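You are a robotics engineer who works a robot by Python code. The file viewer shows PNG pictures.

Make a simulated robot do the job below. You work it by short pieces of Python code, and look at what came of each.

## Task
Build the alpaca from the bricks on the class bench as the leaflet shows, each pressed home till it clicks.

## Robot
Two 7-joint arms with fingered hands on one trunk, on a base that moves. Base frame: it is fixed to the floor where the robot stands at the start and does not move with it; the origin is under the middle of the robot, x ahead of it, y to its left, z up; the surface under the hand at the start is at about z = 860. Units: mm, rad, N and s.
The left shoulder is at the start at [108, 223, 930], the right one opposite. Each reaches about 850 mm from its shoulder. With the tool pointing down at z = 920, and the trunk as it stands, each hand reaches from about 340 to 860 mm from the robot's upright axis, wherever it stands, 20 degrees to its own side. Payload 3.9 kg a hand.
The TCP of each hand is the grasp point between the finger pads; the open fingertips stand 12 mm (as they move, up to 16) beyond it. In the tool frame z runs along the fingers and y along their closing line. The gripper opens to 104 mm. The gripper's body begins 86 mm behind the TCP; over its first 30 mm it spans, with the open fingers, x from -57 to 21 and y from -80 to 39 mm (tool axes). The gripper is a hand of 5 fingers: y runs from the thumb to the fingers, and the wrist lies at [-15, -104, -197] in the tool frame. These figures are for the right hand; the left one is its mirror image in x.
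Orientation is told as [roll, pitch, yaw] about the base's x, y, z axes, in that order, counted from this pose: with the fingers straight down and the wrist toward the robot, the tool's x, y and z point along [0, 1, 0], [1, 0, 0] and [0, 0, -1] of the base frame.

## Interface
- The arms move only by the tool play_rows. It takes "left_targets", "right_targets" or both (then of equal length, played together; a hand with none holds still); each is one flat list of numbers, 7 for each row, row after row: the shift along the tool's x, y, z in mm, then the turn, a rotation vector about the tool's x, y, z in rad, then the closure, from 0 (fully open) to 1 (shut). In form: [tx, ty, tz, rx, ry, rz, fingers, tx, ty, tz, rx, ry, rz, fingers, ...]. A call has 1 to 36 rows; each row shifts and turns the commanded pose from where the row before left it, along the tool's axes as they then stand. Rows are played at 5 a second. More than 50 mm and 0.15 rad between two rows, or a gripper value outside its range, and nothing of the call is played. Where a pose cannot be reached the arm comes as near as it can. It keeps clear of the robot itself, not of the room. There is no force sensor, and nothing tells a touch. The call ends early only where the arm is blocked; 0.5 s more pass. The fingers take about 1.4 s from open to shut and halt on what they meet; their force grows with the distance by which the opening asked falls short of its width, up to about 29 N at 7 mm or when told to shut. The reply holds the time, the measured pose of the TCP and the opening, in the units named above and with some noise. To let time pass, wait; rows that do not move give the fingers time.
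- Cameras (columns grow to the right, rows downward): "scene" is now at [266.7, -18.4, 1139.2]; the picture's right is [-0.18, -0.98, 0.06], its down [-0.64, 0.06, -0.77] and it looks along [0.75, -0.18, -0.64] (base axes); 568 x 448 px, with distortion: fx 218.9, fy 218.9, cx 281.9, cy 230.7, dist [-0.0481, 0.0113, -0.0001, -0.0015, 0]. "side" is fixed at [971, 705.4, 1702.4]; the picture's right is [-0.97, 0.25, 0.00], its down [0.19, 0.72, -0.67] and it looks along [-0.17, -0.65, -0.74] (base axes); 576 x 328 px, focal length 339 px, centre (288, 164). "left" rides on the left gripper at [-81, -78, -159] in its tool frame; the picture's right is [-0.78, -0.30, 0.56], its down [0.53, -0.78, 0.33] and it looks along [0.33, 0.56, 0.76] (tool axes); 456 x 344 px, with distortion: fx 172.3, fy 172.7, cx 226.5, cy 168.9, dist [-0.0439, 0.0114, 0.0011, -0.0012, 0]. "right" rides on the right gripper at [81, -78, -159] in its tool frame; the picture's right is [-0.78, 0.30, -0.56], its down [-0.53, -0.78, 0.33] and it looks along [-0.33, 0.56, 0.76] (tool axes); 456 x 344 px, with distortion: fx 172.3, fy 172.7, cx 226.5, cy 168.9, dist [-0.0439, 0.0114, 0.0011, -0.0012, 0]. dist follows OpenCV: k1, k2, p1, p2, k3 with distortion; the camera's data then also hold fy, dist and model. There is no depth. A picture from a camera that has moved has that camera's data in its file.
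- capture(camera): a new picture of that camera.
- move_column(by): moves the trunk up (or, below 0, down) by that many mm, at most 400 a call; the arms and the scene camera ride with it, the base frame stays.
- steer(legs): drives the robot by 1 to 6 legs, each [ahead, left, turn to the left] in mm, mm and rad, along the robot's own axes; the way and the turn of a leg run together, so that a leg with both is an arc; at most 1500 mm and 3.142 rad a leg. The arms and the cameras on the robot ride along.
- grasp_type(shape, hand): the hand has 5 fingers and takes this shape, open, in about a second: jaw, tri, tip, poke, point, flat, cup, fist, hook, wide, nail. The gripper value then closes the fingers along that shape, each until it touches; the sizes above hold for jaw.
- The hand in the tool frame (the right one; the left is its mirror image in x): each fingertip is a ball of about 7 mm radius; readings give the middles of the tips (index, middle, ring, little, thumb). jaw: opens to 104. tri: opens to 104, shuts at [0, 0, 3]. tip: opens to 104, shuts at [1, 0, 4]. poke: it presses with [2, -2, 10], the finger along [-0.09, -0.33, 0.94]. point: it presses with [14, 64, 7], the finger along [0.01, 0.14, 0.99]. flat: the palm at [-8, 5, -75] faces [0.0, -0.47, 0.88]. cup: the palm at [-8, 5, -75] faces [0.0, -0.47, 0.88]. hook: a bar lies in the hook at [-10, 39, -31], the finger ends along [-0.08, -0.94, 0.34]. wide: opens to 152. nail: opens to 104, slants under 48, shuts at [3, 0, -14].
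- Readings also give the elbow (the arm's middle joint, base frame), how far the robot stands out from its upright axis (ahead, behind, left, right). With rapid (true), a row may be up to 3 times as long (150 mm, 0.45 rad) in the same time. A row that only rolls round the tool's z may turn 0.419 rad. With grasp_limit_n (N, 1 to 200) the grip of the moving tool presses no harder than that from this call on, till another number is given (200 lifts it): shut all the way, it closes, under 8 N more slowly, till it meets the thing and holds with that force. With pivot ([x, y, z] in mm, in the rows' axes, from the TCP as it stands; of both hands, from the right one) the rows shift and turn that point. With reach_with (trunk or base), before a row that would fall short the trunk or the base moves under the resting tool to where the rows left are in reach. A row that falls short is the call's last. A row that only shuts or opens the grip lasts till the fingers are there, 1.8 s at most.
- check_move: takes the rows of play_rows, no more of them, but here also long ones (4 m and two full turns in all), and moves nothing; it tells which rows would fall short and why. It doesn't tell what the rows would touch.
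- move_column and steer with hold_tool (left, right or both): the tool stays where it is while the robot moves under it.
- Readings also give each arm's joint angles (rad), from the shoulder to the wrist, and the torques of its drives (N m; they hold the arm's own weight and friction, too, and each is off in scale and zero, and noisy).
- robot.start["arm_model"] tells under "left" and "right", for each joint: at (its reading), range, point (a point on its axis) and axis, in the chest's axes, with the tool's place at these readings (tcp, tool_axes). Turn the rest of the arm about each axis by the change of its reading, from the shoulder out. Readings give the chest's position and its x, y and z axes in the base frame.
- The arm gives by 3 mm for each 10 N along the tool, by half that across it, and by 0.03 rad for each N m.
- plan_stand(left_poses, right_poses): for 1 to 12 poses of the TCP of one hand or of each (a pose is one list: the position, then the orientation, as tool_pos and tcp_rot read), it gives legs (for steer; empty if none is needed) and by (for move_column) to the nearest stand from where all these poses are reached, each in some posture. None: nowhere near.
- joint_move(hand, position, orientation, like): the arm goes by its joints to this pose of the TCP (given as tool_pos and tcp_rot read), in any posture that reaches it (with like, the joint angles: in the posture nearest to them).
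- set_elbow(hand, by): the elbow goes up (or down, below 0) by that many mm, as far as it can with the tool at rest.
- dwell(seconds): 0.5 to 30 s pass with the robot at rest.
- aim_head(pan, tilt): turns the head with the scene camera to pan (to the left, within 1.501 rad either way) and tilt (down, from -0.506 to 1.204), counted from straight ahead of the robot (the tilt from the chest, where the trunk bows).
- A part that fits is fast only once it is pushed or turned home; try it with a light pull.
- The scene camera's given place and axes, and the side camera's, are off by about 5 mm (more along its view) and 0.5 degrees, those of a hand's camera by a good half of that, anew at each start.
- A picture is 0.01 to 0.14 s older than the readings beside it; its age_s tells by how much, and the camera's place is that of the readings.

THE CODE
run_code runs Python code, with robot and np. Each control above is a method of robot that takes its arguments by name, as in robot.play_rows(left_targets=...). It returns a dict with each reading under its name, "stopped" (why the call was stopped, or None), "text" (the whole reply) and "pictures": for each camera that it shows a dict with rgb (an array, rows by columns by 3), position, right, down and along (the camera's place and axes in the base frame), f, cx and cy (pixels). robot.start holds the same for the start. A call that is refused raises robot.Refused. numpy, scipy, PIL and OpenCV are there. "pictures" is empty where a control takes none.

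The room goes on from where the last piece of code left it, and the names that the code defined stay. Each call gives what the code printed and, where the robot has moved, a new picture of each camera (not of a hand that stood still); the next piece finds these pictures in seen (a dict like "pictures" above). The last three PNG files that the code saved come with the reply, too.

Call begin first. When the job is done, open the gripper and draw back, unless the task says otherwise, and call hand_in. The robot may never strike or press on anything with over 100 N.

Request:
begin()

```text
The code runs in /workdir/runs/start0.
time_s: 0.0
left_tool_pos: [408.8, 156.5, 1111.0]
left_tcp_rot: [0.002, 0.001, -0.001]
left_opening: 103.5
left_shape: jaw
left_fingertips: [[-5.9, 58.5, 3.3], [10.9, 59.7, 4.4], [28.0, 60.2, 0.4], [43.4, 56.9, -19.0], [0.0, -59.0, 2.0]]
left_joint angles: [2.745, 0.682, -1.197, 1.772, 1.824, -2.011, 1.175]
left_joint torques: [9.4, -2.53, 3.8, -3.85, -0.58, 0.33, -0.04]
left_elbow: [284.9, 414.8, 1128.5]
right_tool_pos: [381.4, -212.7, 1075.7]
right_tcp_rot: [0.001, -0.001, -0.001]
right_opening: 103.6
right_shape: jaw
right_fingertips: [[5.8, 58.2, 2.7], [-11.3, 58.5, 4.0], [-27.4, 58.6, 0.1], [-42.9, 57.1, -18.5], [0.7, -59.8, 2.3]]
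right_joint angles: [0.464, 2.346, 0.841, 1.962, 2.222, -1.449, 0.866]
right_joint torques: [3.7, 6.42, 3.6, -5.5, -0.61, 0.51, 0.01]
right_elbow: [94.3, -446.8, 1170.3]
trunk travel left (down, up): [-75.0, 316.0]
robot x, y, heading: [-0.1, 1.3, 0.002]
stands out: [484.0, 452.0, 490.0, 526.0]
chest position: [71.0, -0.9, 941.1]
chest axes: [[0.9379, 0.0001, -0.3468], [0.0, 1.0, 0.0002], [0.3468, -0.0002, 0.9379]]
head pan, tilt: [-0.188, 0.344]
at 0 s; pictures: scene, right, left, side
```

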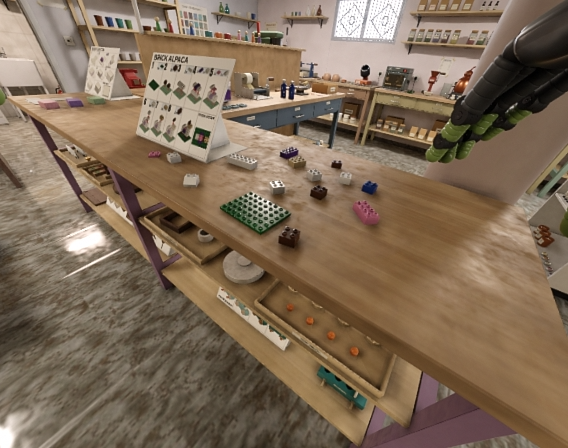

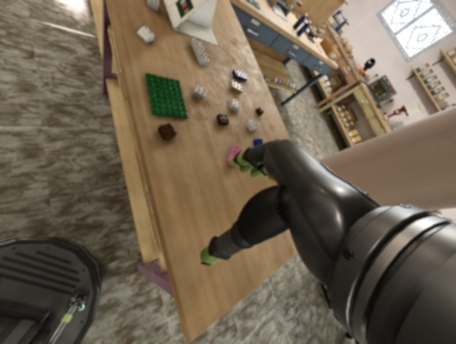

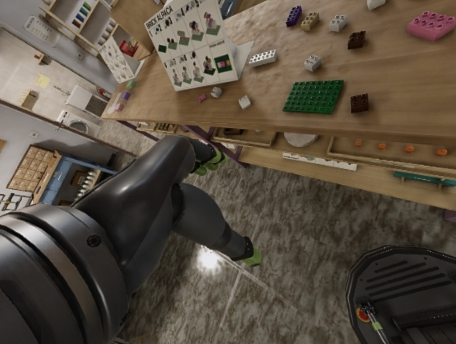

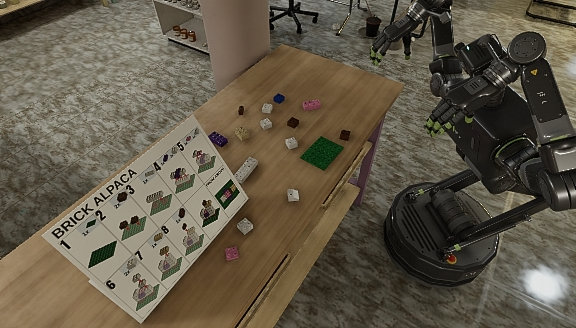

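```python
import numpy as np, cv2, json
from PIL import Image
print(robot.start.keys())
for k,v in robot.start['pictures'].items():
    print(k,{a:b for a,b in v.items() if a!='rgb'}, v['rgb'].shape)
print(robot.start['arm_model'])
def up(p,box=None,s=3,name='a.png'):
    im=Image.fromarray(np.asarray(p['rgb']).astype(np.uint8))
    if box: im=im.crop(box)
    im=im.resize((int(im.width*s),int(im.height*s)),Image.LANCZOS); im.save(name); return im
P=robot.start['pictures']
up(P['side'],(30,90,360,328),4,'a.png'); up(P['scene'],(120,40,400,260),4,'b.png')
```

```text
dict_keys(['stopped', 'text', 'time_s', 'left_tool_pos', 'left_tcp_rot', 'left_opening', 'left_shape', 'left_fingertips', 'left_joint angles', 'left_joint torques', 'left_elbow', 'right_tool_pos', 'right_tcp_rot', 'right_opening', 'right_shape', 'right_fingertips', 'right_joint angles', 'right_joint torques', 'right_elbow', 'trunk travel left (down, up)', 'robot x, y, heading', 'stands out', 'chest position', 'chest axes', 'head pan, tilt', 'pictures', 'arm_model'])
scene {'position': array([ 266.7,  -18.4, 1139.2]), 'right': array([-0.1756, -0.9823,  0.0647]), 'down': array([-0.6369,  0.0633, -0.7683]), 'along': array([ 0.7507, -0.1761, -0.6368]), 'f': 218.9, 'cx': 281.9, 'cy': 230.7, 'fy': 218.9, 'dist': array([-0.0481,  0.0113, -0.0001, -0.0015,  0.    ]), 'model': 'radial', 'age_s': 0.032} (448, 568, 3)
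right {'position': array([ 303.1, -132. , 1236.9]), 'right': array([ 0.296 , -0.7783,  0.5538]), 'down': array([-0.7773, -0.5333, -0.334 ]), 'along': array([ 0.5552, -0.3315, -0.7628]), 'f': 172.3, 'cx': 226.5, 'cy': 168.9, 'fy': 172.7, 'dist': array([-0.0439,  0.0114,  0.0011, -0.0012,  0.    ]), 'model': 'radial', 'age_s': 0.044} (344, 456, 3)
left {'position': array([ 328.9,   75.5, 1271.2]), 'right': array([-0.2949, -0.7764, -0.5569]), 'down': array([-0.7784,  0.5332, -0.3313]), 'along': array([ 0.5543,  0.3358, -0.7616]), 'f': 172.3, 'cx': 226.5, 'cy': 168.9, 'fy': 172.7, 'dist': array([-0.0439,  0.0114,  0.0011, -0.0012,  0.    ]), 'model': 'radial', 'age_s': 0.048} (344, 456, 3)
side {'position': array([ 971. ,  705.4, 1702.4]), 'right': array([-0.9683,  0.2497,  0.    ]), 'down': array([ 0.1857,  0.7201, -0.6685]), 'along': array([-0.1669, -0.6474, -0.7437]), 'f': 339.4, 'cx': 288.0, 'cy': 164.0, 'age_s': 0.084} (328, 576, 3)
{'left': {'at': [2.74593, 0.6819, -1.19695, 1.77186, 1.82317, -2.01079, 1.17373], 'range': [[-1.15192, 2.96706], [-0.40143, 2.56563], [-2.56563, 2.56563], [0.03491, 2.51327], [-2.86234, 2.86234], [-2.00713, 2.00713], [-3.00197, 3.00197]], 'point': [[38.4, 153.8, 0.2], [38.4, 223.3, 0.2], [67.7, 285.2, 70.6], [133.8, 415.4, 248.6], [122.8, 344.1, 316.2], [88.0, 172.6, 424.2], [134.3, 172.6, 394.5]], 'axis': [[-0.0001, -1.0, 0.0002], [-0.9234, 0.0002, 0.3839], [-0.2981, -0.6304, -0.7167], [0.9479, -0.2836, -0.1448], [0.1693, 0.8339, -0.5253], [-0.4979, -0.3876, -0.7758], [-0.8417, 0.0003, 0.54]], 'slides': [False, False, False, False, False, False, False], 'tcp': [254.4, 157.5, 275.5], 'tool_axes': [[-0.0004, 1.0, -0.0011], [0.9378, 0.0007, 0.3472], [0.3472, -0.0009, -0.9378]]}, 'right': {'at': [0.46373, 2.3459, 0.84125, 1.9614, 2.22163, -1.4488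, 0.86516], 'range': [[-1.15192, 2.96706], [-0.40143, 2.56563], [-2.56563, 2.56563], [0.03491, 2.51327], [-2.86234, 2.86234], [-2.00713, 2.00713], [-3.00197, 3.00197]], 'point': [[38.3, -153.3, 0.3], [38.3, -222.8, 0.3], [7.5, -293.0, 61.8], [-57.4, -446.3, 220.7], [-17.0, -382.6, 284.5], [75.4, -227.4, 382.8], [121.7, -227.4, 353.2]], 'axis': [[-0.0001, -1.0, 0.0002], [-0.8936, 0.0, -0.4488], [-0.3141, -0.7142, 0.6255], [-0.8798, 0.4665, 0.0908], [0.4494, 0.7545, 0.4783], [0.41, -0.6499, 0.6399], [0.8424, 0.001, -0.5388]], 'slides': [False, False, False, False, False, False, False], 'tcp': [242.0, -212.1, 234.4], 'tool_axes': [[0.0001, 1.0, 0.0021], [0.9373, -0.0008, 0.3485], [0.3485, 0.0019, -0.9373]]}}
at 0 s; pictures: a.png, b.png
```

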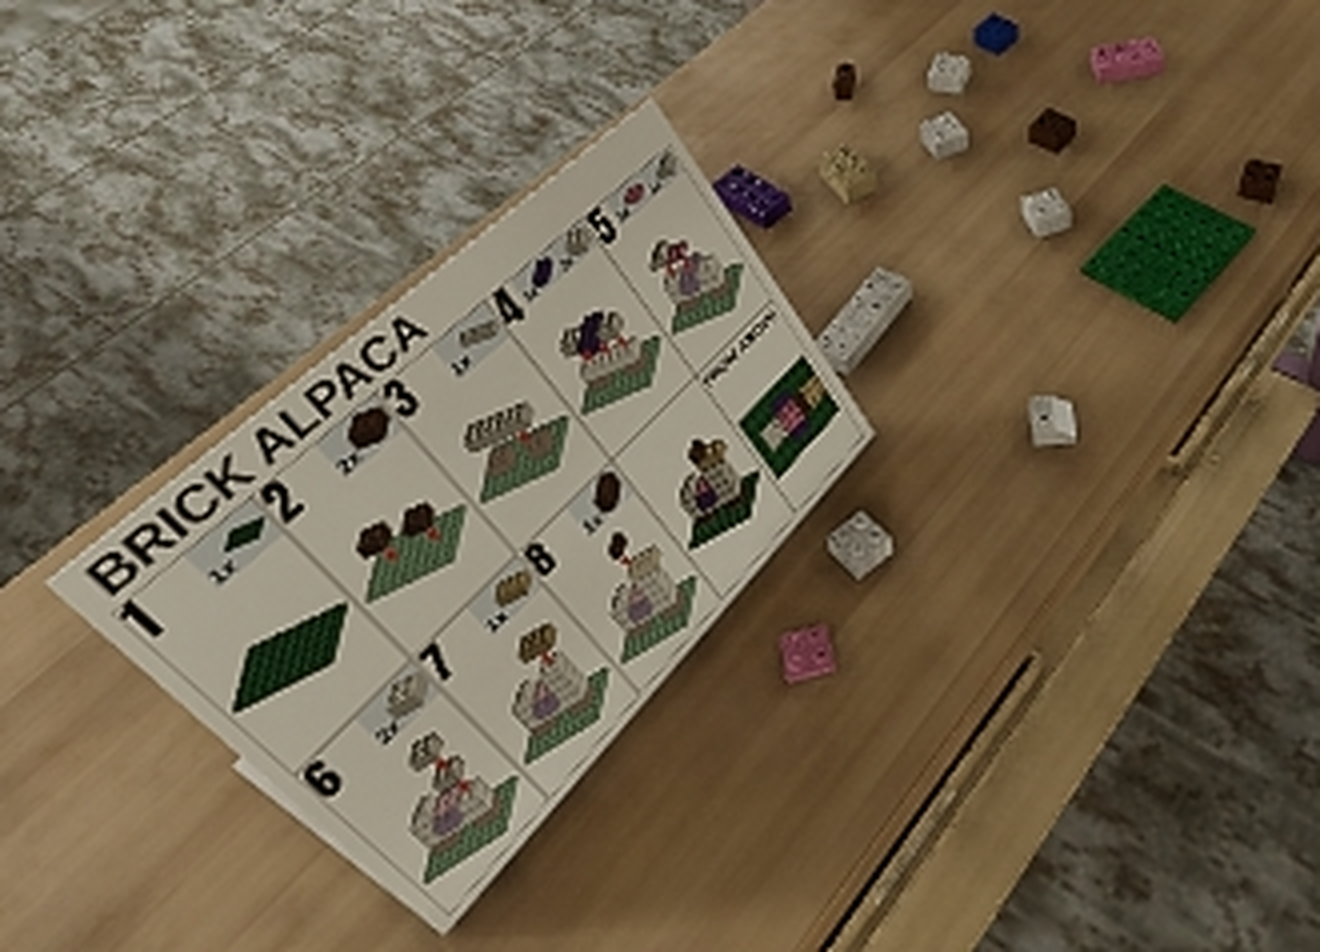

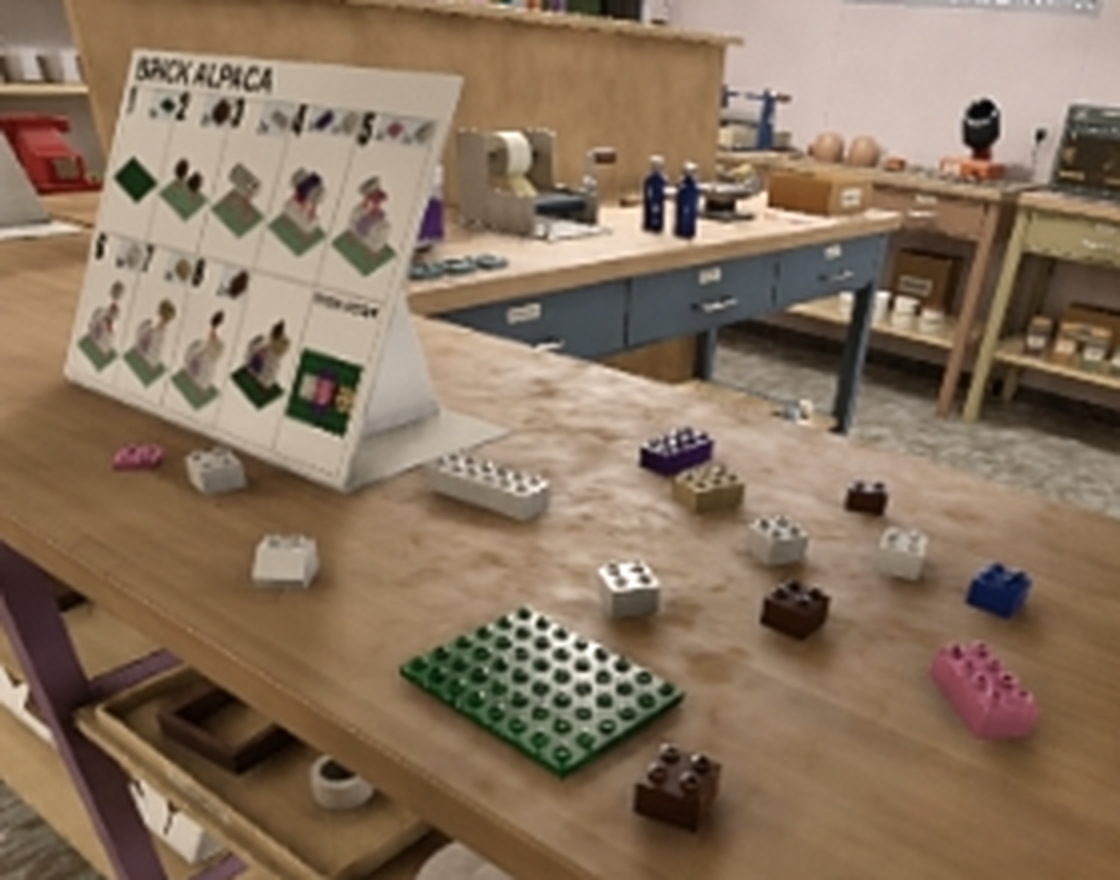

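```python
from scipy.spatial.transform import Rotation as Rot
def Kof(p):
    return np.array([[p['f'],0,p['cx']],[0,p.get('fy',p['f']),p['cy']],[0,0,1.]]), np.array(p.get('dist',np.zeros(5)),float)
def Rc(p): return np.stack([p['right'],p['down'],p['along']],1).astype(float)
def ray(p,u,v):
    K,d=Kof(p)
    x=cv2.undistortPointsIter(np.array([[[u,v]]],float),K,d,None,None,(3,50,1e-9))[0,0]
    r=Rc(p)@np.array([x[0],x[1],1.]); return r/np.linalg.norm(r)
def onz(p,u,v,z=860):
    r=ray(p,u,v); o=np.array(p['position'],float); return o+r*(z-o[2])/r[2]
def proj(p,X):
    K,d=Kof(p); X=np.atleast_2d(np.array(X,float)); c=(X-np.array(p['position']))@Rc(p)
    return cv2.projectPoints(c,np.zeros(3),np.zeros(3),K,d)[0][:,0]
def tri(obs):
    A=np.zeros((3,3));b=np.zeros(3)
    for p,u,v in obs:
        r=ray(p,u,v);M=np.eye(3)-np.outer(r,r);A+=M;b+=M@np.array(p['position'])
    X=np.linalg.solve(A,b);return X,[np.round(proj(p,X)[0]-[u,v],1) for p,u,v in obs]
S=P['scene'];D=P['side']
def sc(x,y): return (S,120+x/4-.5+.125,40+y/4-.5+.125)
def sd(x,y): return (D,30+x/4-.375,90+y/4-.375)
for n,a,b in [('plate c1',(400,668),(1172,322)),('c2',(523,607),(1082,270)),('c3',(685,695),(1167,184)),('c4',(563,772),(1255,232)),('leaf br',(343,489),(875,434)),('leaf bl',(65,375),(447,932)),('leaf tl',(135,50),(47,580)),('leaf tr',(463,75),(652,100))]:
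    print(n,tri([sc(*a),sd(*b)]))
print('edge',[np.round(onz(D,u,v)) for u,v in [(405,83),(283,45),(350,170),(243,327),(200,110)]])
```

```text
plate c1 (array([681.23033295,  29.45711241, 866.27440845]), [array([-0.7,  0.6]), array([-0.4, -0.5])])
c2 (array([737.14616094, -41.4080561 , 869.74494659]), [array([-0.5,  0.5]), array([-0.2, -0.4])])
c3 (array([ 635.75646927, -120.67490001,  871.90564565]), [array([-0.3,  0.3]), array([-0.1, -0.3])])
c4 (array([580.46851762, -48.90854841, 869.44889305]), [array([-1.1,  1. ]), array([-0.5, -0.7])])
leaf br (array([934.84723171,  80.85625962, 864.99273505]), [array([-0.1,  0.1]), array([-0.1, -0.2])])
leaf bl (array([1240.04418629,  372.32888249,  862.07813633]), [array([0., 0.]), array([ 0., -0.])])
leaf tl (array([1347.1106723 ,  263.18735787, 1121.90195205]), [array([ 0.6, -0.7]), array([0.8, 1.6])])
leaf tr (array([1040.80541315,  -27.77582612, 1123.51361739]), [array([ 0.4, -0.6]), array([0.2, 0.8])])
edge [array([ 185., -352.,  860.]), array([ 611., -789.,  860.]), array([591.,  49., 860.]), array([1011.,  441.,  860.]), array([1043., -387.,  860.])]
at 0 s; pictures: none, as the robot has not moved
```

```python
R0=np.array([[0,1,0],[1,0,0],[0,0,-1.]]).T
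def rpy2R(r): return Rot.from_euler('xyz',r).as_matrix()@R0
def R2rpy(R): return Rot.from_matrix(R@R0.T).as_euler('xyz')
TH=-0.808
Nn=np.array([np.cos(TH),np.sin(TH),0]);Uu=np.array([-np.sin(TH),np.cos(TH),0]);Zz=np.array([0,0,1.])
B=np.stack([Nn,Uu,Zz],1)   # bench frame: (n,u,z)
def tob(X): return np.asarray(X,float)@B
def fromb(X): return B@np.asarray(X,float)
r=robot.steer(legs=[[0,0,TH]])
print(r['text'])
r=robot.steer(legs=[[0,700,0]])
print(r['text'])
r=robot.aim_head(pan=0.45,tilt=0.1)
c=robot.capture(camera='scene'); print(c.keys(), c['text'])
```

```text
time_s: 2.6
left_tool_pos: [394.2, -187.4, 1111.7]
left_tcp_rot: [0.001, 0.003, -0.814]
left_opening: 103.5
left_shape: jaw
left_fingertips: [[-5.9, 58.5, 3.3], [10.9, 59.7, 4.4], [28.0, 60.2, 0.4], [43.4, 56.9, -19.0], [0.0, -59.0, 2.0]]
left_joint angles: [2.745, 0.681, -1.197, 1.77, 1.824, -2.011, 1.173]
left_joint torques: [9.73, -2.19, 3.59, -3.47, -0.56, 0.39, -0.02]
left_elbow: [494.7, 79.7, 1130.7]
right_tool_pos: [107.6, -425.2, 1077.6]
right_tcp_rot: [0.004, 0.0, -0.814]
right_opening: 103.6
right_shape: jaw
right_fingertips: [[5.8, 58.2, 2.7], [-11.3, 58.5, 4.0], [-27.4, 58.6, 0.1], [-42.9, 57.1, -18.5], [0.7, -59.8, 2.3]]
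right_joint angles: [0.463, 2.346, 0.841, 1.96, 2.222, -1.449, 0.864]
right_joint torques: [3.57, 6.92, 3.57, -5.57, -0.61, 0.44, 0.01]
right_elbow: [-258.7, -373.9, 1169.8]
trunk travel left (down, up): [-75.0, 316.0]
robot x, y, heading: [0.2, 4.1, -0.815]
stands out: [484.0, 452.0, 490.0, 526.0]
chest position: [50.4, -51.9, 944.1]
chest axes: [[0.6436, -0.6822, -0.3468], [0.7274, 0.6862, 0.0001], [0.238, -0.2523, 0.9379]]
head pan, tilt: [-0.188, 0.344]
time_s: 6.7
left_tool_pos: [909.7, 301.0, 1112.1]
left_tcp_rot: [0.0, 0.001, -0.809]
left_opening: 103.5
left_shape: jaw
left_fingertips: [[-5.9, 58.5, 3.3], [10.9, 59.7, 4.4], [28.0, 60.2, 0.4], [43.4, 56.9, -19.0], [0.0, -59.0, 2.0]]
left_joint angles: [2.745, 0.681, -1.197, 1.77, 1.824, -2.011, 1.173]
left_joint torques: [9.52, -2.04, 3.69, -3.53, -0.64, 0.24, -0.08]
left_elbow: [1013.8, 570.2, 1133.0]
right_tool_pos: [623.2, 64.7, 1077.1]
right_tcp_rot: [0.003, 0.002, -0.809]
right_opening: 103.6
right_shape: jaw
right_fingertips: [[5.8, 58.2, 2.7], [-11.3, 58.5, 4.0], [-27.4, 58.6, 0.1], [-42.9, 57.1, -18.5], [0.7, -59.8, 2.3]]
right_joint angles: [0.463, 2.346, 0.841, 1.96, 2.222, -1.449, 0.864]
right_joint torques: [3.34, 6.98, 3.58, -5.58, -0.55, 0.54, 0.01]
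right_elbow: [255.6, 110.8, 1170.9]
trunk travel left (down, up): [-75.0, 316.0]
robot x, y, heading: [518.3, 486.4, -0.807]
stands out: [484.0, 452.0, 489.0, 526.0]
chest position: [563.5, 435.8, 942.8]
chest axes: [[0.6477, -0.6783, -0.3468], [0.7235, 0.6904, 0.0009], [0.2389, -0.2515, 0.9379]]
head pan, tilt: [-0.188, 0.344]
dict_keys(['stopped', 'text', 'taken', 'pictures']) taken
at 8 s; pictures: scene, right, left, side
```

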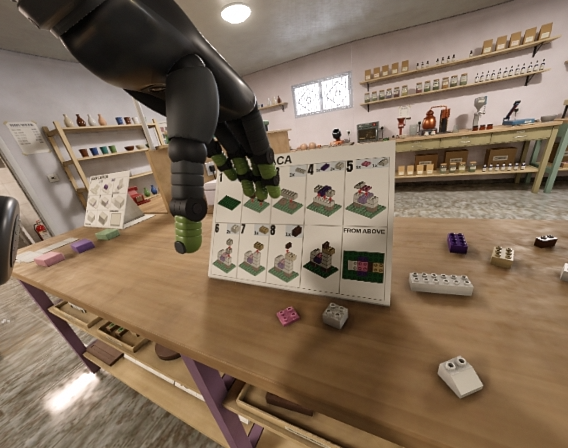

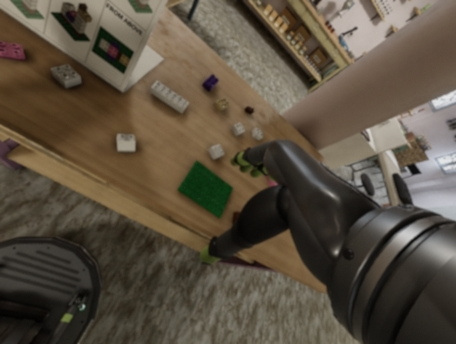

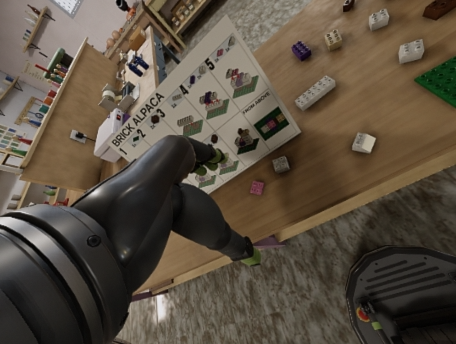

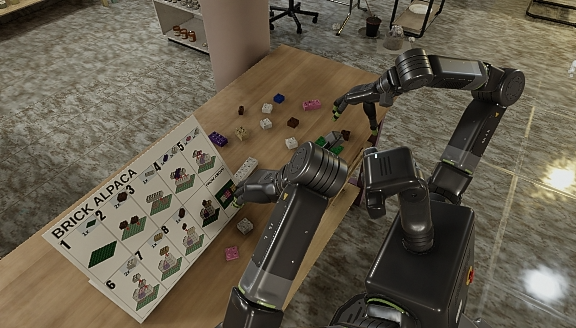

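```python
print(c['taken'], c['pictures'].keys())
LBR=np.array([934.8,80.9,865.]);LBL=np.array([1240,372.3,862.]);LTL=np.array([1347.1,263.2,1122.]);LTR=np.array([1040.8,-27.8,1123.5])
print([np.round(tob(x)) for x in (LBR,LBL,LTL,LTR)])
def rect(p,O,ex,ey,w,h,s):
    gx,gy=np.meshgrid((np.arange(int(w*s))+.5)/s,(np.arange(int(h*s))+.5)/s)
    X=O+gx[...,None]*ex+gy[...,None]*ey
    cc=(X-np.array(p['position']))@Rc(p)
    K,d=Kof(p); x=cc[...,0]/cc[...,2]; y=cc[...,1]/cc[...,2]; r2=x*x+y*y
    f=1+d[0]*r2+d[1]*r2*r2
    xd=x*f+2*d[2]*x*y+d[3]*(r2+2*x*x); yd=y*f+d[2]*(r2+2*y*y)+2*d[3]*x*y
    u=K[0,0]*xd+K[0,2]; v=K[1,1]*yd+K[1,2]
    u[cc[...,2]<=0]=-100
    return cv2.remap(np.asarray(p['rgb']).astype(np.uint8),u.astype(np.float32),v.astype(np.float32),cv2.INTER_CUBIC)
Lx=(LTR-LTL);LW=np.linalg.norm(Lx);Lx/=LW;Ly=(LBL-LTL);LH=np.linalg.norm(Ly);Ly/=LH;Ln=np.cross(Ly,Lx)
print(LW,LH,tob(Ln))
def save(a,n): Image.fromarray(a).save(n)
save(rect(seen['scene'],LTL-10*Lx-10*Ly,Lx,Ly,LW+20,LH+20,3),'a.png')
```

```text
 dict_keys(['scene'])
[array([587., 732., 865.]), array([ 588., 1154.,  862.]), array([ 741., 1156., 1122.]), array([ 739.,  733., 1124.])]
422.49608282207777 301.61767189606115 [-0.86203315  0.00439221  0.50680587]
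at 8 s; pictures: a.png
```

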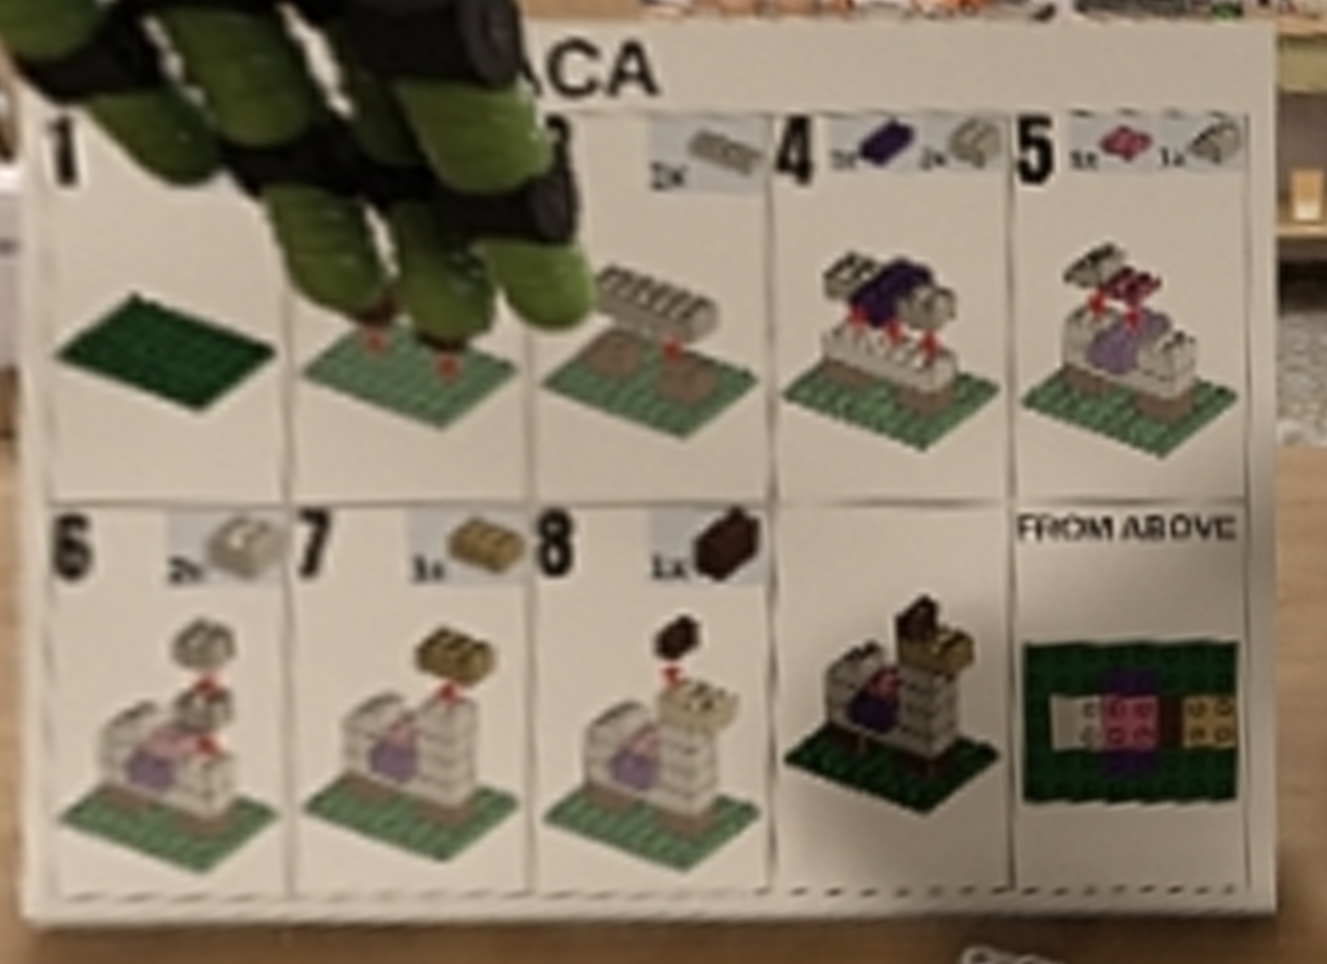

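```python
ST={}
def upd(r):
    global ST
    if 'left_tool_pos' in r: ST=r
    if r.get('stopped'): print('STOPPED:',r['stopped'])
    return r
def pose(h,r=None):
    r=r or ST
    return np.array(r[h+'_tool_pos'],float), rpy2R(r[h+'_tcp_rot'])
L=[]
for i in range(8):
    r=upd(robot.dwell(seconds=0.5)); L.append(list(r['left_tool_pos'])+list(r['left_tcp_rot'])+list(r['right_tool_pos'])+list(r['right_tcp_rot'])+list(r['robot x, y, heading']))
np.set_printoptions(suppress=True,linewidth=200,precision=3)
print(np.array(L)); print(np.std(L,0))
def mkrows(p0,Ra,way,step=30,rstep=0.12):
    rows=[]
    for w in way:
        p1,Rb,g=w[:3]; st=w[3] if len(w)>3 else step
        rv=Rot.from_matrix(Ra.T@Rb).as_rotvec()
        n=int(max(1,np.ceil(np.linalg.norm(p1-p0)/st-1e-6),np.ceil(np.linalg.norm(rv)/rstep-1e-6)))
        Rp=Ra
        for i in range(n):
            rows.append(list(Rp.T@(p1-p0)/n)+list(rv/n)+[g]); Rp=Rp@Rot.from_rotvec(rv/n).as_matrix()
        p0,Ra=p1,Rb
    return rows
def flat(rows): return [float(x) for r in rows for x in r]
def Rb(yaw=0,pitch=0,roll=0): return B@Rot.from_euler('xyz',[roll,pitch,yaw]).as_matrix()@R0
def check(h,way):
    p,R=pose(h); rows=mkrows(p,R,way,step=1000,rstep=3)
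    return robot.check_move(**{h+'_targets':flat(rows)})['text']
CAM={'left':np.array([-81,-78,-159.]),'right':np.array([81,-78,-159.])}
Rv=Rb(0.5,-0.15)
for cu,cz in [(820,1120),(960,1120)]:
    cam=fromb([480,cu,cz]); p=cam-Rv@CAM['left']
    pts=np.array([[x,y,z] for x in(-24,58) for y in(-68,74) for z in(-129,11)])@Rv.T+p
    print(tob(p),'clear',((pts-LBR)@Ln).min(),'cam',(cam-LBR)@Ln, pts[:,2].min()); print(check('left',[(p,Rv,0)]))
```

```text
[[ 910.2    301.5   1111.9      0.       0.001   -0.809  623.7     65.1   1077.2      0.003    0.002   -0.809  518.2    486.4     -0.807]
 [ 910.2    301.5   1112.       0.       0.001   -0.809  623.7     65.1   1077.2      0.003    0.002   -0.809  518.2    486.4     -0.807]
 [ 910.2    301.5   1112.       0.       0.001   -0.809  623.7     65.1   1077.2      0.001    0.002   -0.809  518.2    486.4     -0.807]
 [ 910.2    301.5   1112.       0.       0.001   -0.809  623.7     65.1   1077.2      0.001    0.002   -0.809  518.2    486.4     -0.807]
 [ 910.2    301.5   1112.       0.       0.001   -0.809  623.7     65.1   1077.2      0.001    0.002   -0.809  518.2    486.4     -0.807]
 [ 910.2    301.5   1111.9      0.       0.001   -0.809  623.7     65.1   1077.2      0.001    0.002   -0.809  518.2    486.4     -0.807]
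 [ 910.2    301.5   1111.9      0.       0.001   -0.809  623.7     65.1   1077.2      0.001    0.002   -0.809  518.2    486.4     -0.807]
 [ 910.2    301.5   1111.9      0.       0.001   -0.809  623.7     65.1   1077.2      0.001    0.002   -0.809  518.2    486.4     -0.807]]
[0.    0.    0.05  0.    0.    0.    0.    0.    0.    0.001 0.    0.    0.    0.    0.   ]
[529.701 939.451 974.442] clear 39.76966707399198 cam 222.2168671328325 953.4032980756089
every row is in reach
left fingertips at the last pose, as now bent (base frame): [[1097.0, 244.0, 981.0], [1104.0, 260.0, 980.0], [1109.0, 276.0, 984.0], [1108.0, 292.0, 1002.0], [989.0, 284.0, 964.0]]
[ 529.701 1079.451  974.442] clear 40.38457585317874 cam 222.83177591201925 953.4032980756089
every row is in reach
left fingertips at the last pose, as now bent (base frame): [[1199.0, 341.0, 981.0], [1205.0, 356.0, 980.0], [1210.0, 372.0, 984.0], [1209.0, 389.0, 1002.0], [1090.0, 381.0, 964.0]]
at 12 s; pictures: scene, side
```

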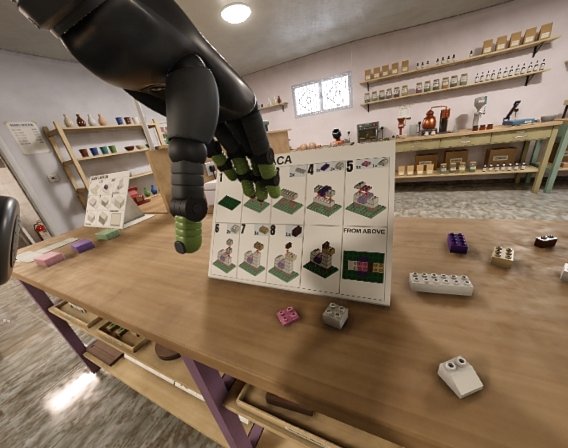

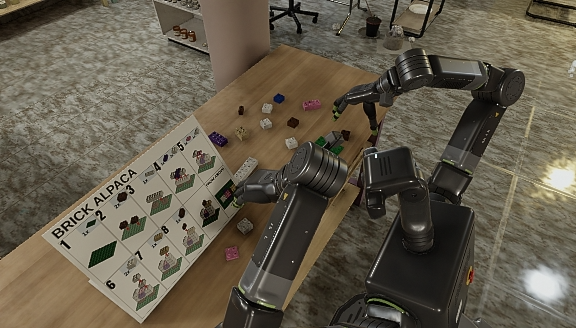

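```python
CMD={}
GR={'left':0,'right':0}
def sync(h=None):
    for k in ([h] if h else ['left','right']): CMD[k]=pose(k)
sync()
def go(h,way,step=30,rstep=0.12,**kw):
    p,R=CMD[h]
    way=[tuple(w) for w in way]
    rows=mkrows(p,R,way,step,rstep)
    r=None
    for i in range(0,len(rows),36):
        r=upd(robot.play_rows(**{h+'_targets':flat(rows[i:i+36])},**kw))
        if r.get('stopped'):
            print(r['text'][:600]); sync(h); return r
    CMD[h]=(np.array(way[-1][0],float),way[-1][1]); GR[h]=way[-1][2]
    return r
def show(h):
    p,R=pose(h); pc,Rcm=CMD[h]
    print(h,'bench',np.round(tob(p),1),'err',np.round(tob(p-pc),1),'roterr',np.round(tob(Rot.from_matrix(R@Rcm.T).as_rotvec()),3),'open',ST[h+'_opening'],'t',ST['time_s'])
def cap(cam): return robot.capture(camera=cam)['pictures'][cam]
LP=[]
for cu,cz in [(780,1120),(900,1120),(1010,1120)]:
    cam=fromb([480,cu,cz]); p=cam-Rv@CAM['left']
    r=go('left',[(p,Rv,0)]); show('left'); LP.append(cap('left'))
for i,p in enumerate(LP): save(rect(p,LTL-10*Lx-10*Ly,Lx,Ly,LW+20,LH+20,3.5),'abc'[i]+'.png')
```

```text
left bench [529.4 896.6 975.3] err [-0.3 -2.9  0.9] roterr [ 0.001  0.004 -0.002] open 103.5 t 14.7
left bench [ 529.6 1019.   976.3] err [-0.1 -0.4  1.9] roterr [ 0.001  0.004 -0.002] open 103.5 t 16.4
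left bench [ 524.9 1129.4  976.9] err [-4.8 -0.1  2.5] roterr [ 0.001  0.004 -0.003] open 103.5 t 17.9
at 18 s; pictures: scene, left, side, a.png, b.png, c.png
```

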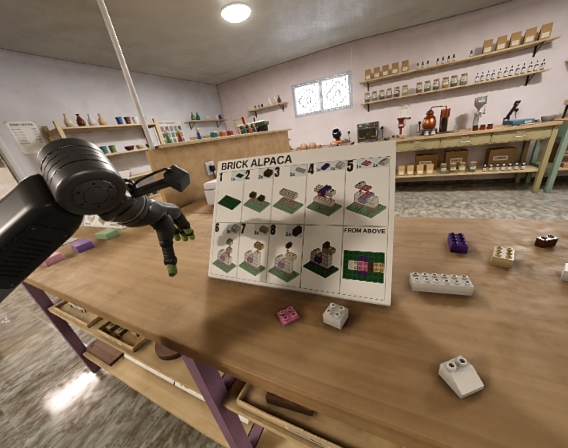

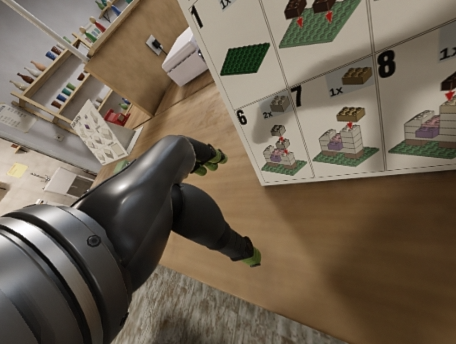

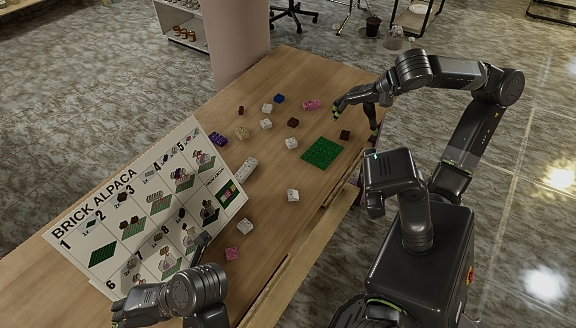

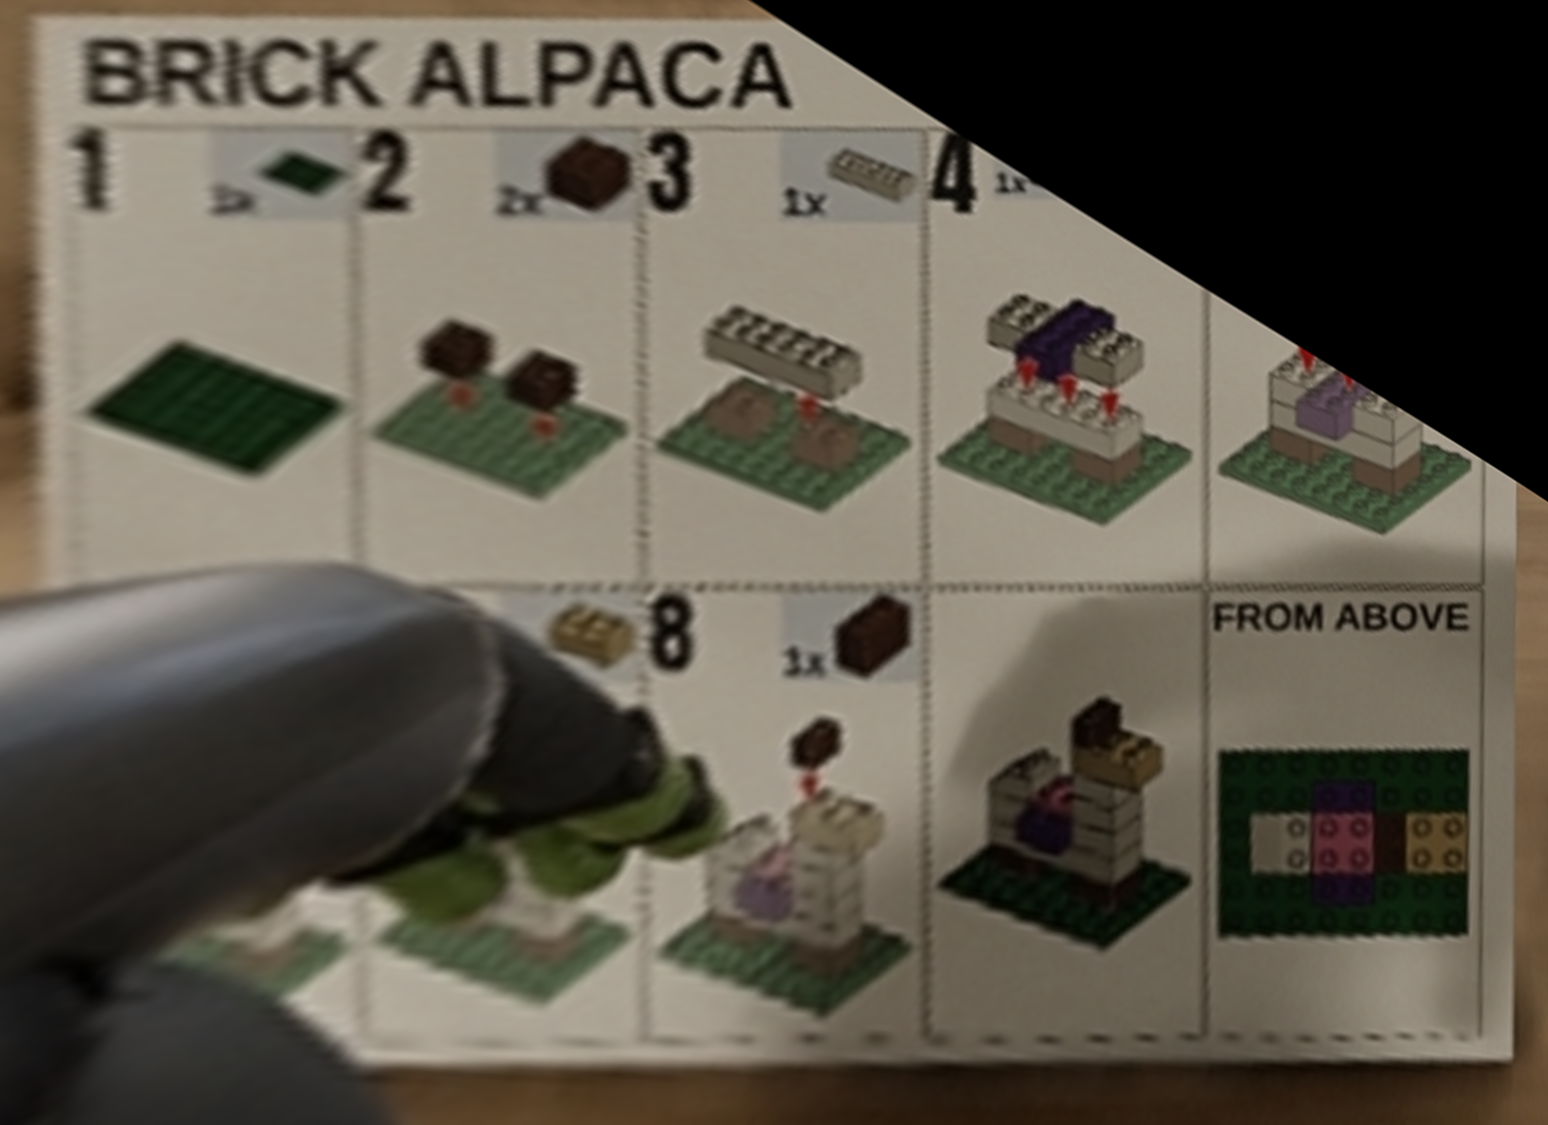

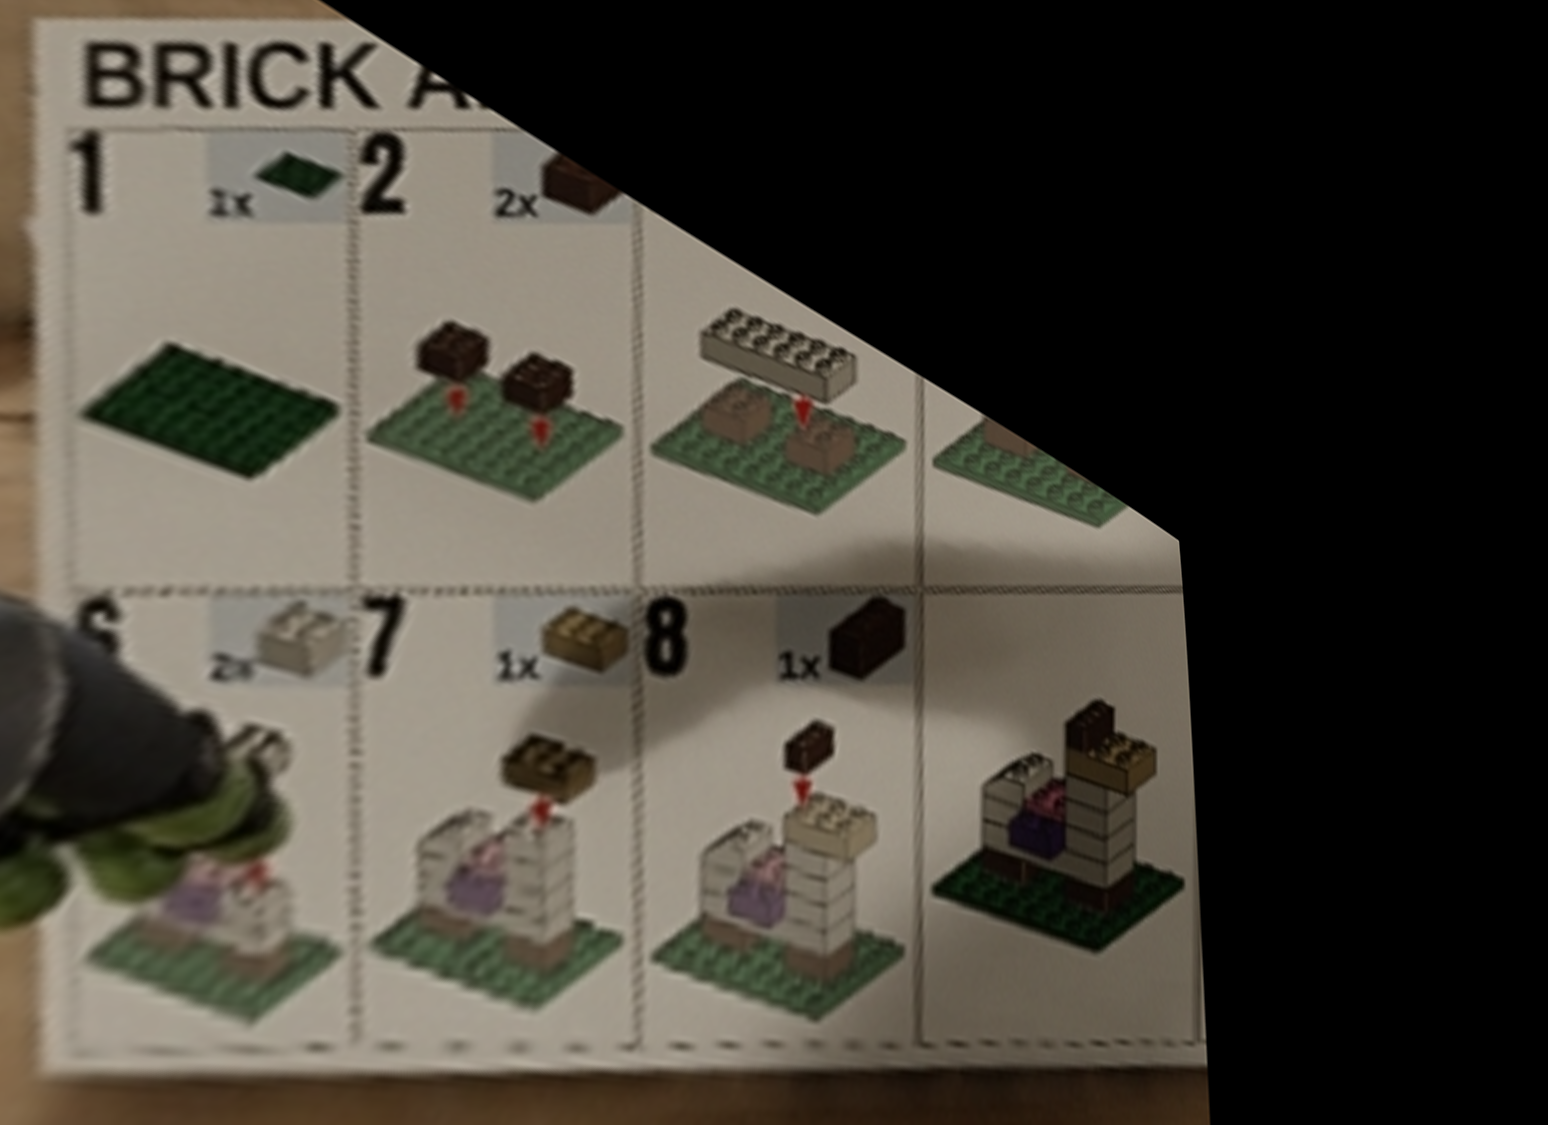

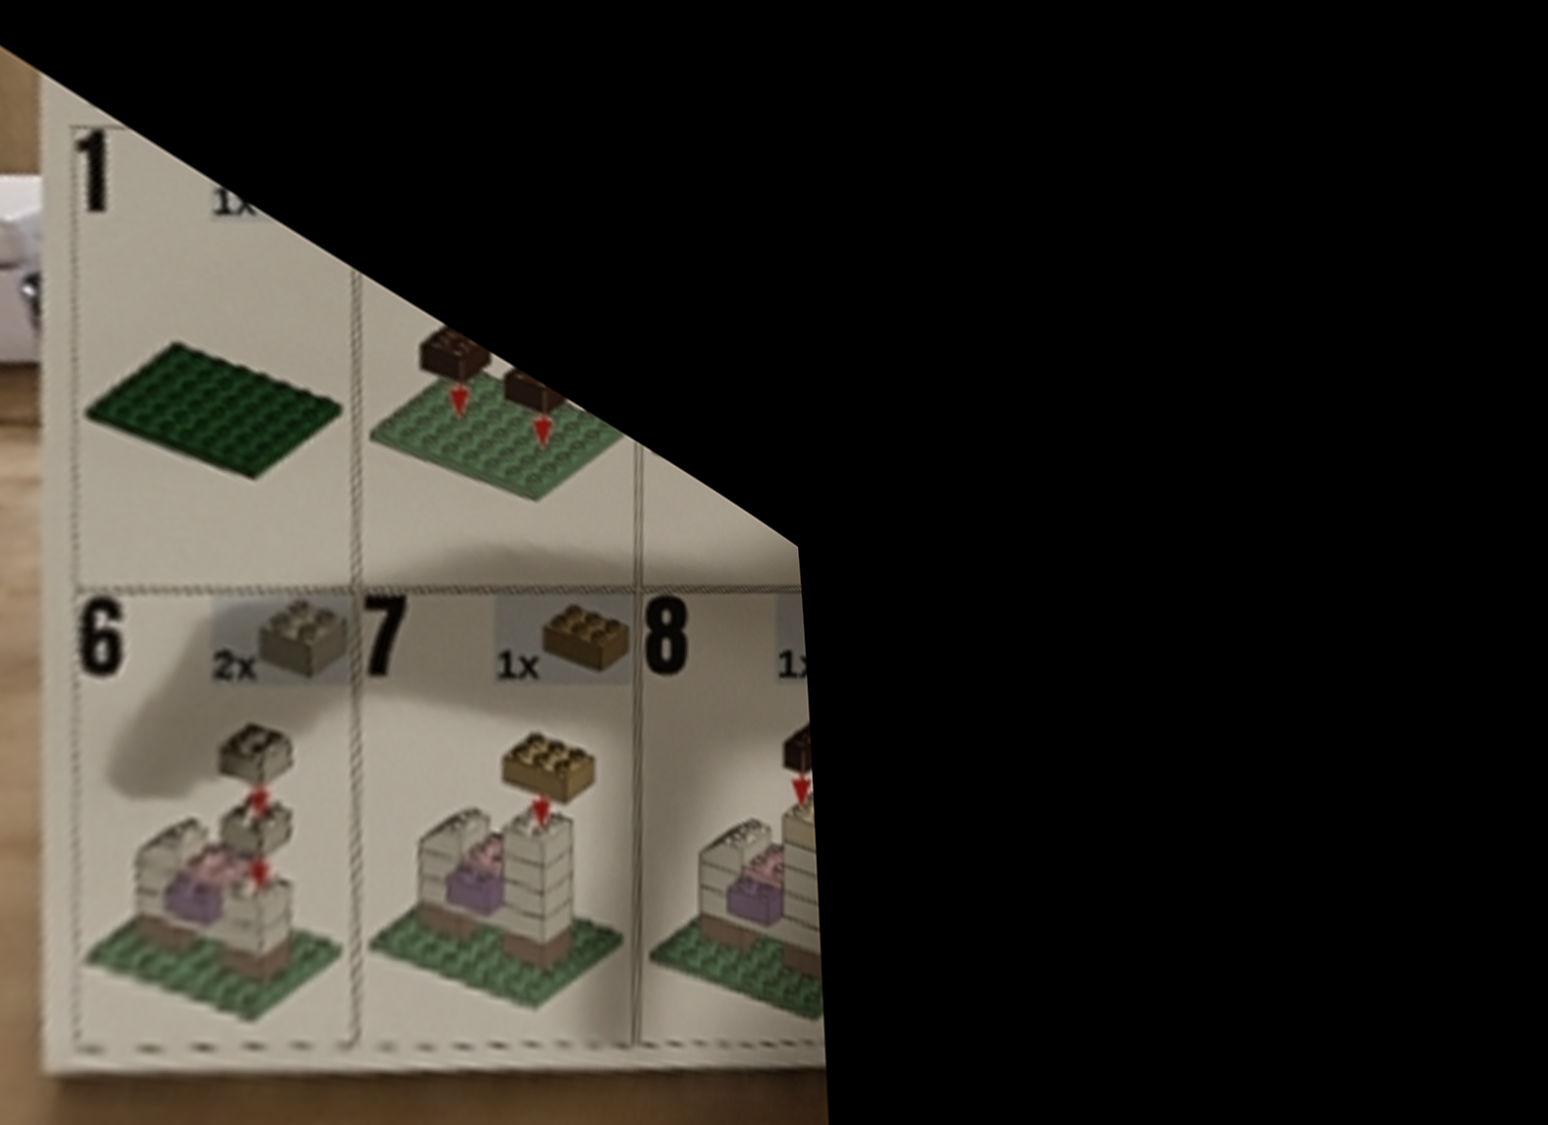

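```python
print(ST['text'])
Rv2=Rb(0.5,-0.3)
cam=fromb([500,740,1180]); p=cam-Rv2@CAM['left']
pts=np.array([[x,y,z] for x in(-24,58) for y in(-68,74) for z in(-129,11)])@Rv2.T+p
print(tob(p),'clear',((pts-LBR)@Ln).min())
r=go('left',[(p,Rv2,0)]); show('left'); r=upd(robot.dwell(seconds=1)); show('left'); q=cap('left')
save(rect(q,LTL+230*Lx+20*Ly,Lx,Ly,200,270,5),'a.png')
```

```text
time_s: 17.9
left_tool_pos: [1179.1, 400.9, 976.9]
left_tcp_rot: [0.003, -0.147, -0.311]
left_opening: 103.5
left_shape: jaw
left_fingertips: [[-5.9, 58.5, 3.3], [10.9, 59.7, 4.4], [28.0, 60.2, 0.4], [43.4, 56.9, -19.0], [0.0, -59.0, 2.0]]
left_joint angles: [2.625, 1.281, -1.611, 1.911, 1.258, -1.716, 0.981]
left_joint torques: [9.44, -6.66, 5.95, -1.36, -0.75, 0.43, -0.02]
left_elbow: [1034.4, 716.0, 1000.0]
right_tool_pos: [624.2, 64.5, 1077.4]
right_tcp_rot: [0.001, 0.004, -0.809]
right_opening: 103.6
right_shape: jaw
right_fingertips: [[5.8, 58.2, 2.7], [-11.3, 58.5, 4.0], [-27.4, 58.6, 0.1], [-42.9, 57.1, -18.5], [0.7, -59.8, 2.3]]
right_joint angles: [0.464, 2.346, 0.841, 1.96, 2.224, -1.45, 0.864]
right_joint torques: [4.42, 6.72, 3.65, -5.31, -0.55, 0.47, 0.03]
right_elbow: [253.2, 109.7, 1167.3]
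left joints allow a turn about the tool's z of: [2.269, -1.222]
trunk travel left (down, up): [-75.0, 316.0]
robot x, y, heading: [518.2, 486.4, -0.807]
stands out: [588.0, 452.0, 599.0, 525.0]
chest position: [565.4, 436.5, 941.8]
chest axes: [[0.6472, -0.6785, -0.3474], [0.7234, 0.6904, -0.0006], [0.2402, -0.251, 0.9377]]
head pan, tilt: [0.45, 0.098]
[ 567.796  869.336 1051.152] clear 51.819141723950075
left bench [ 567.   870.8 1054.5] err [-0.8  1.5  3.3] roterr [0.002 0.002 0.003] open 103.5 t 21.2
left bench [ 567.   870.8 1054.4] err [-0.8  1.5  3.2] roterr [0.002 0.002 0.003] open 103.5 t 22.2
at 22 s; pictures: scene, left, side, a.png
```

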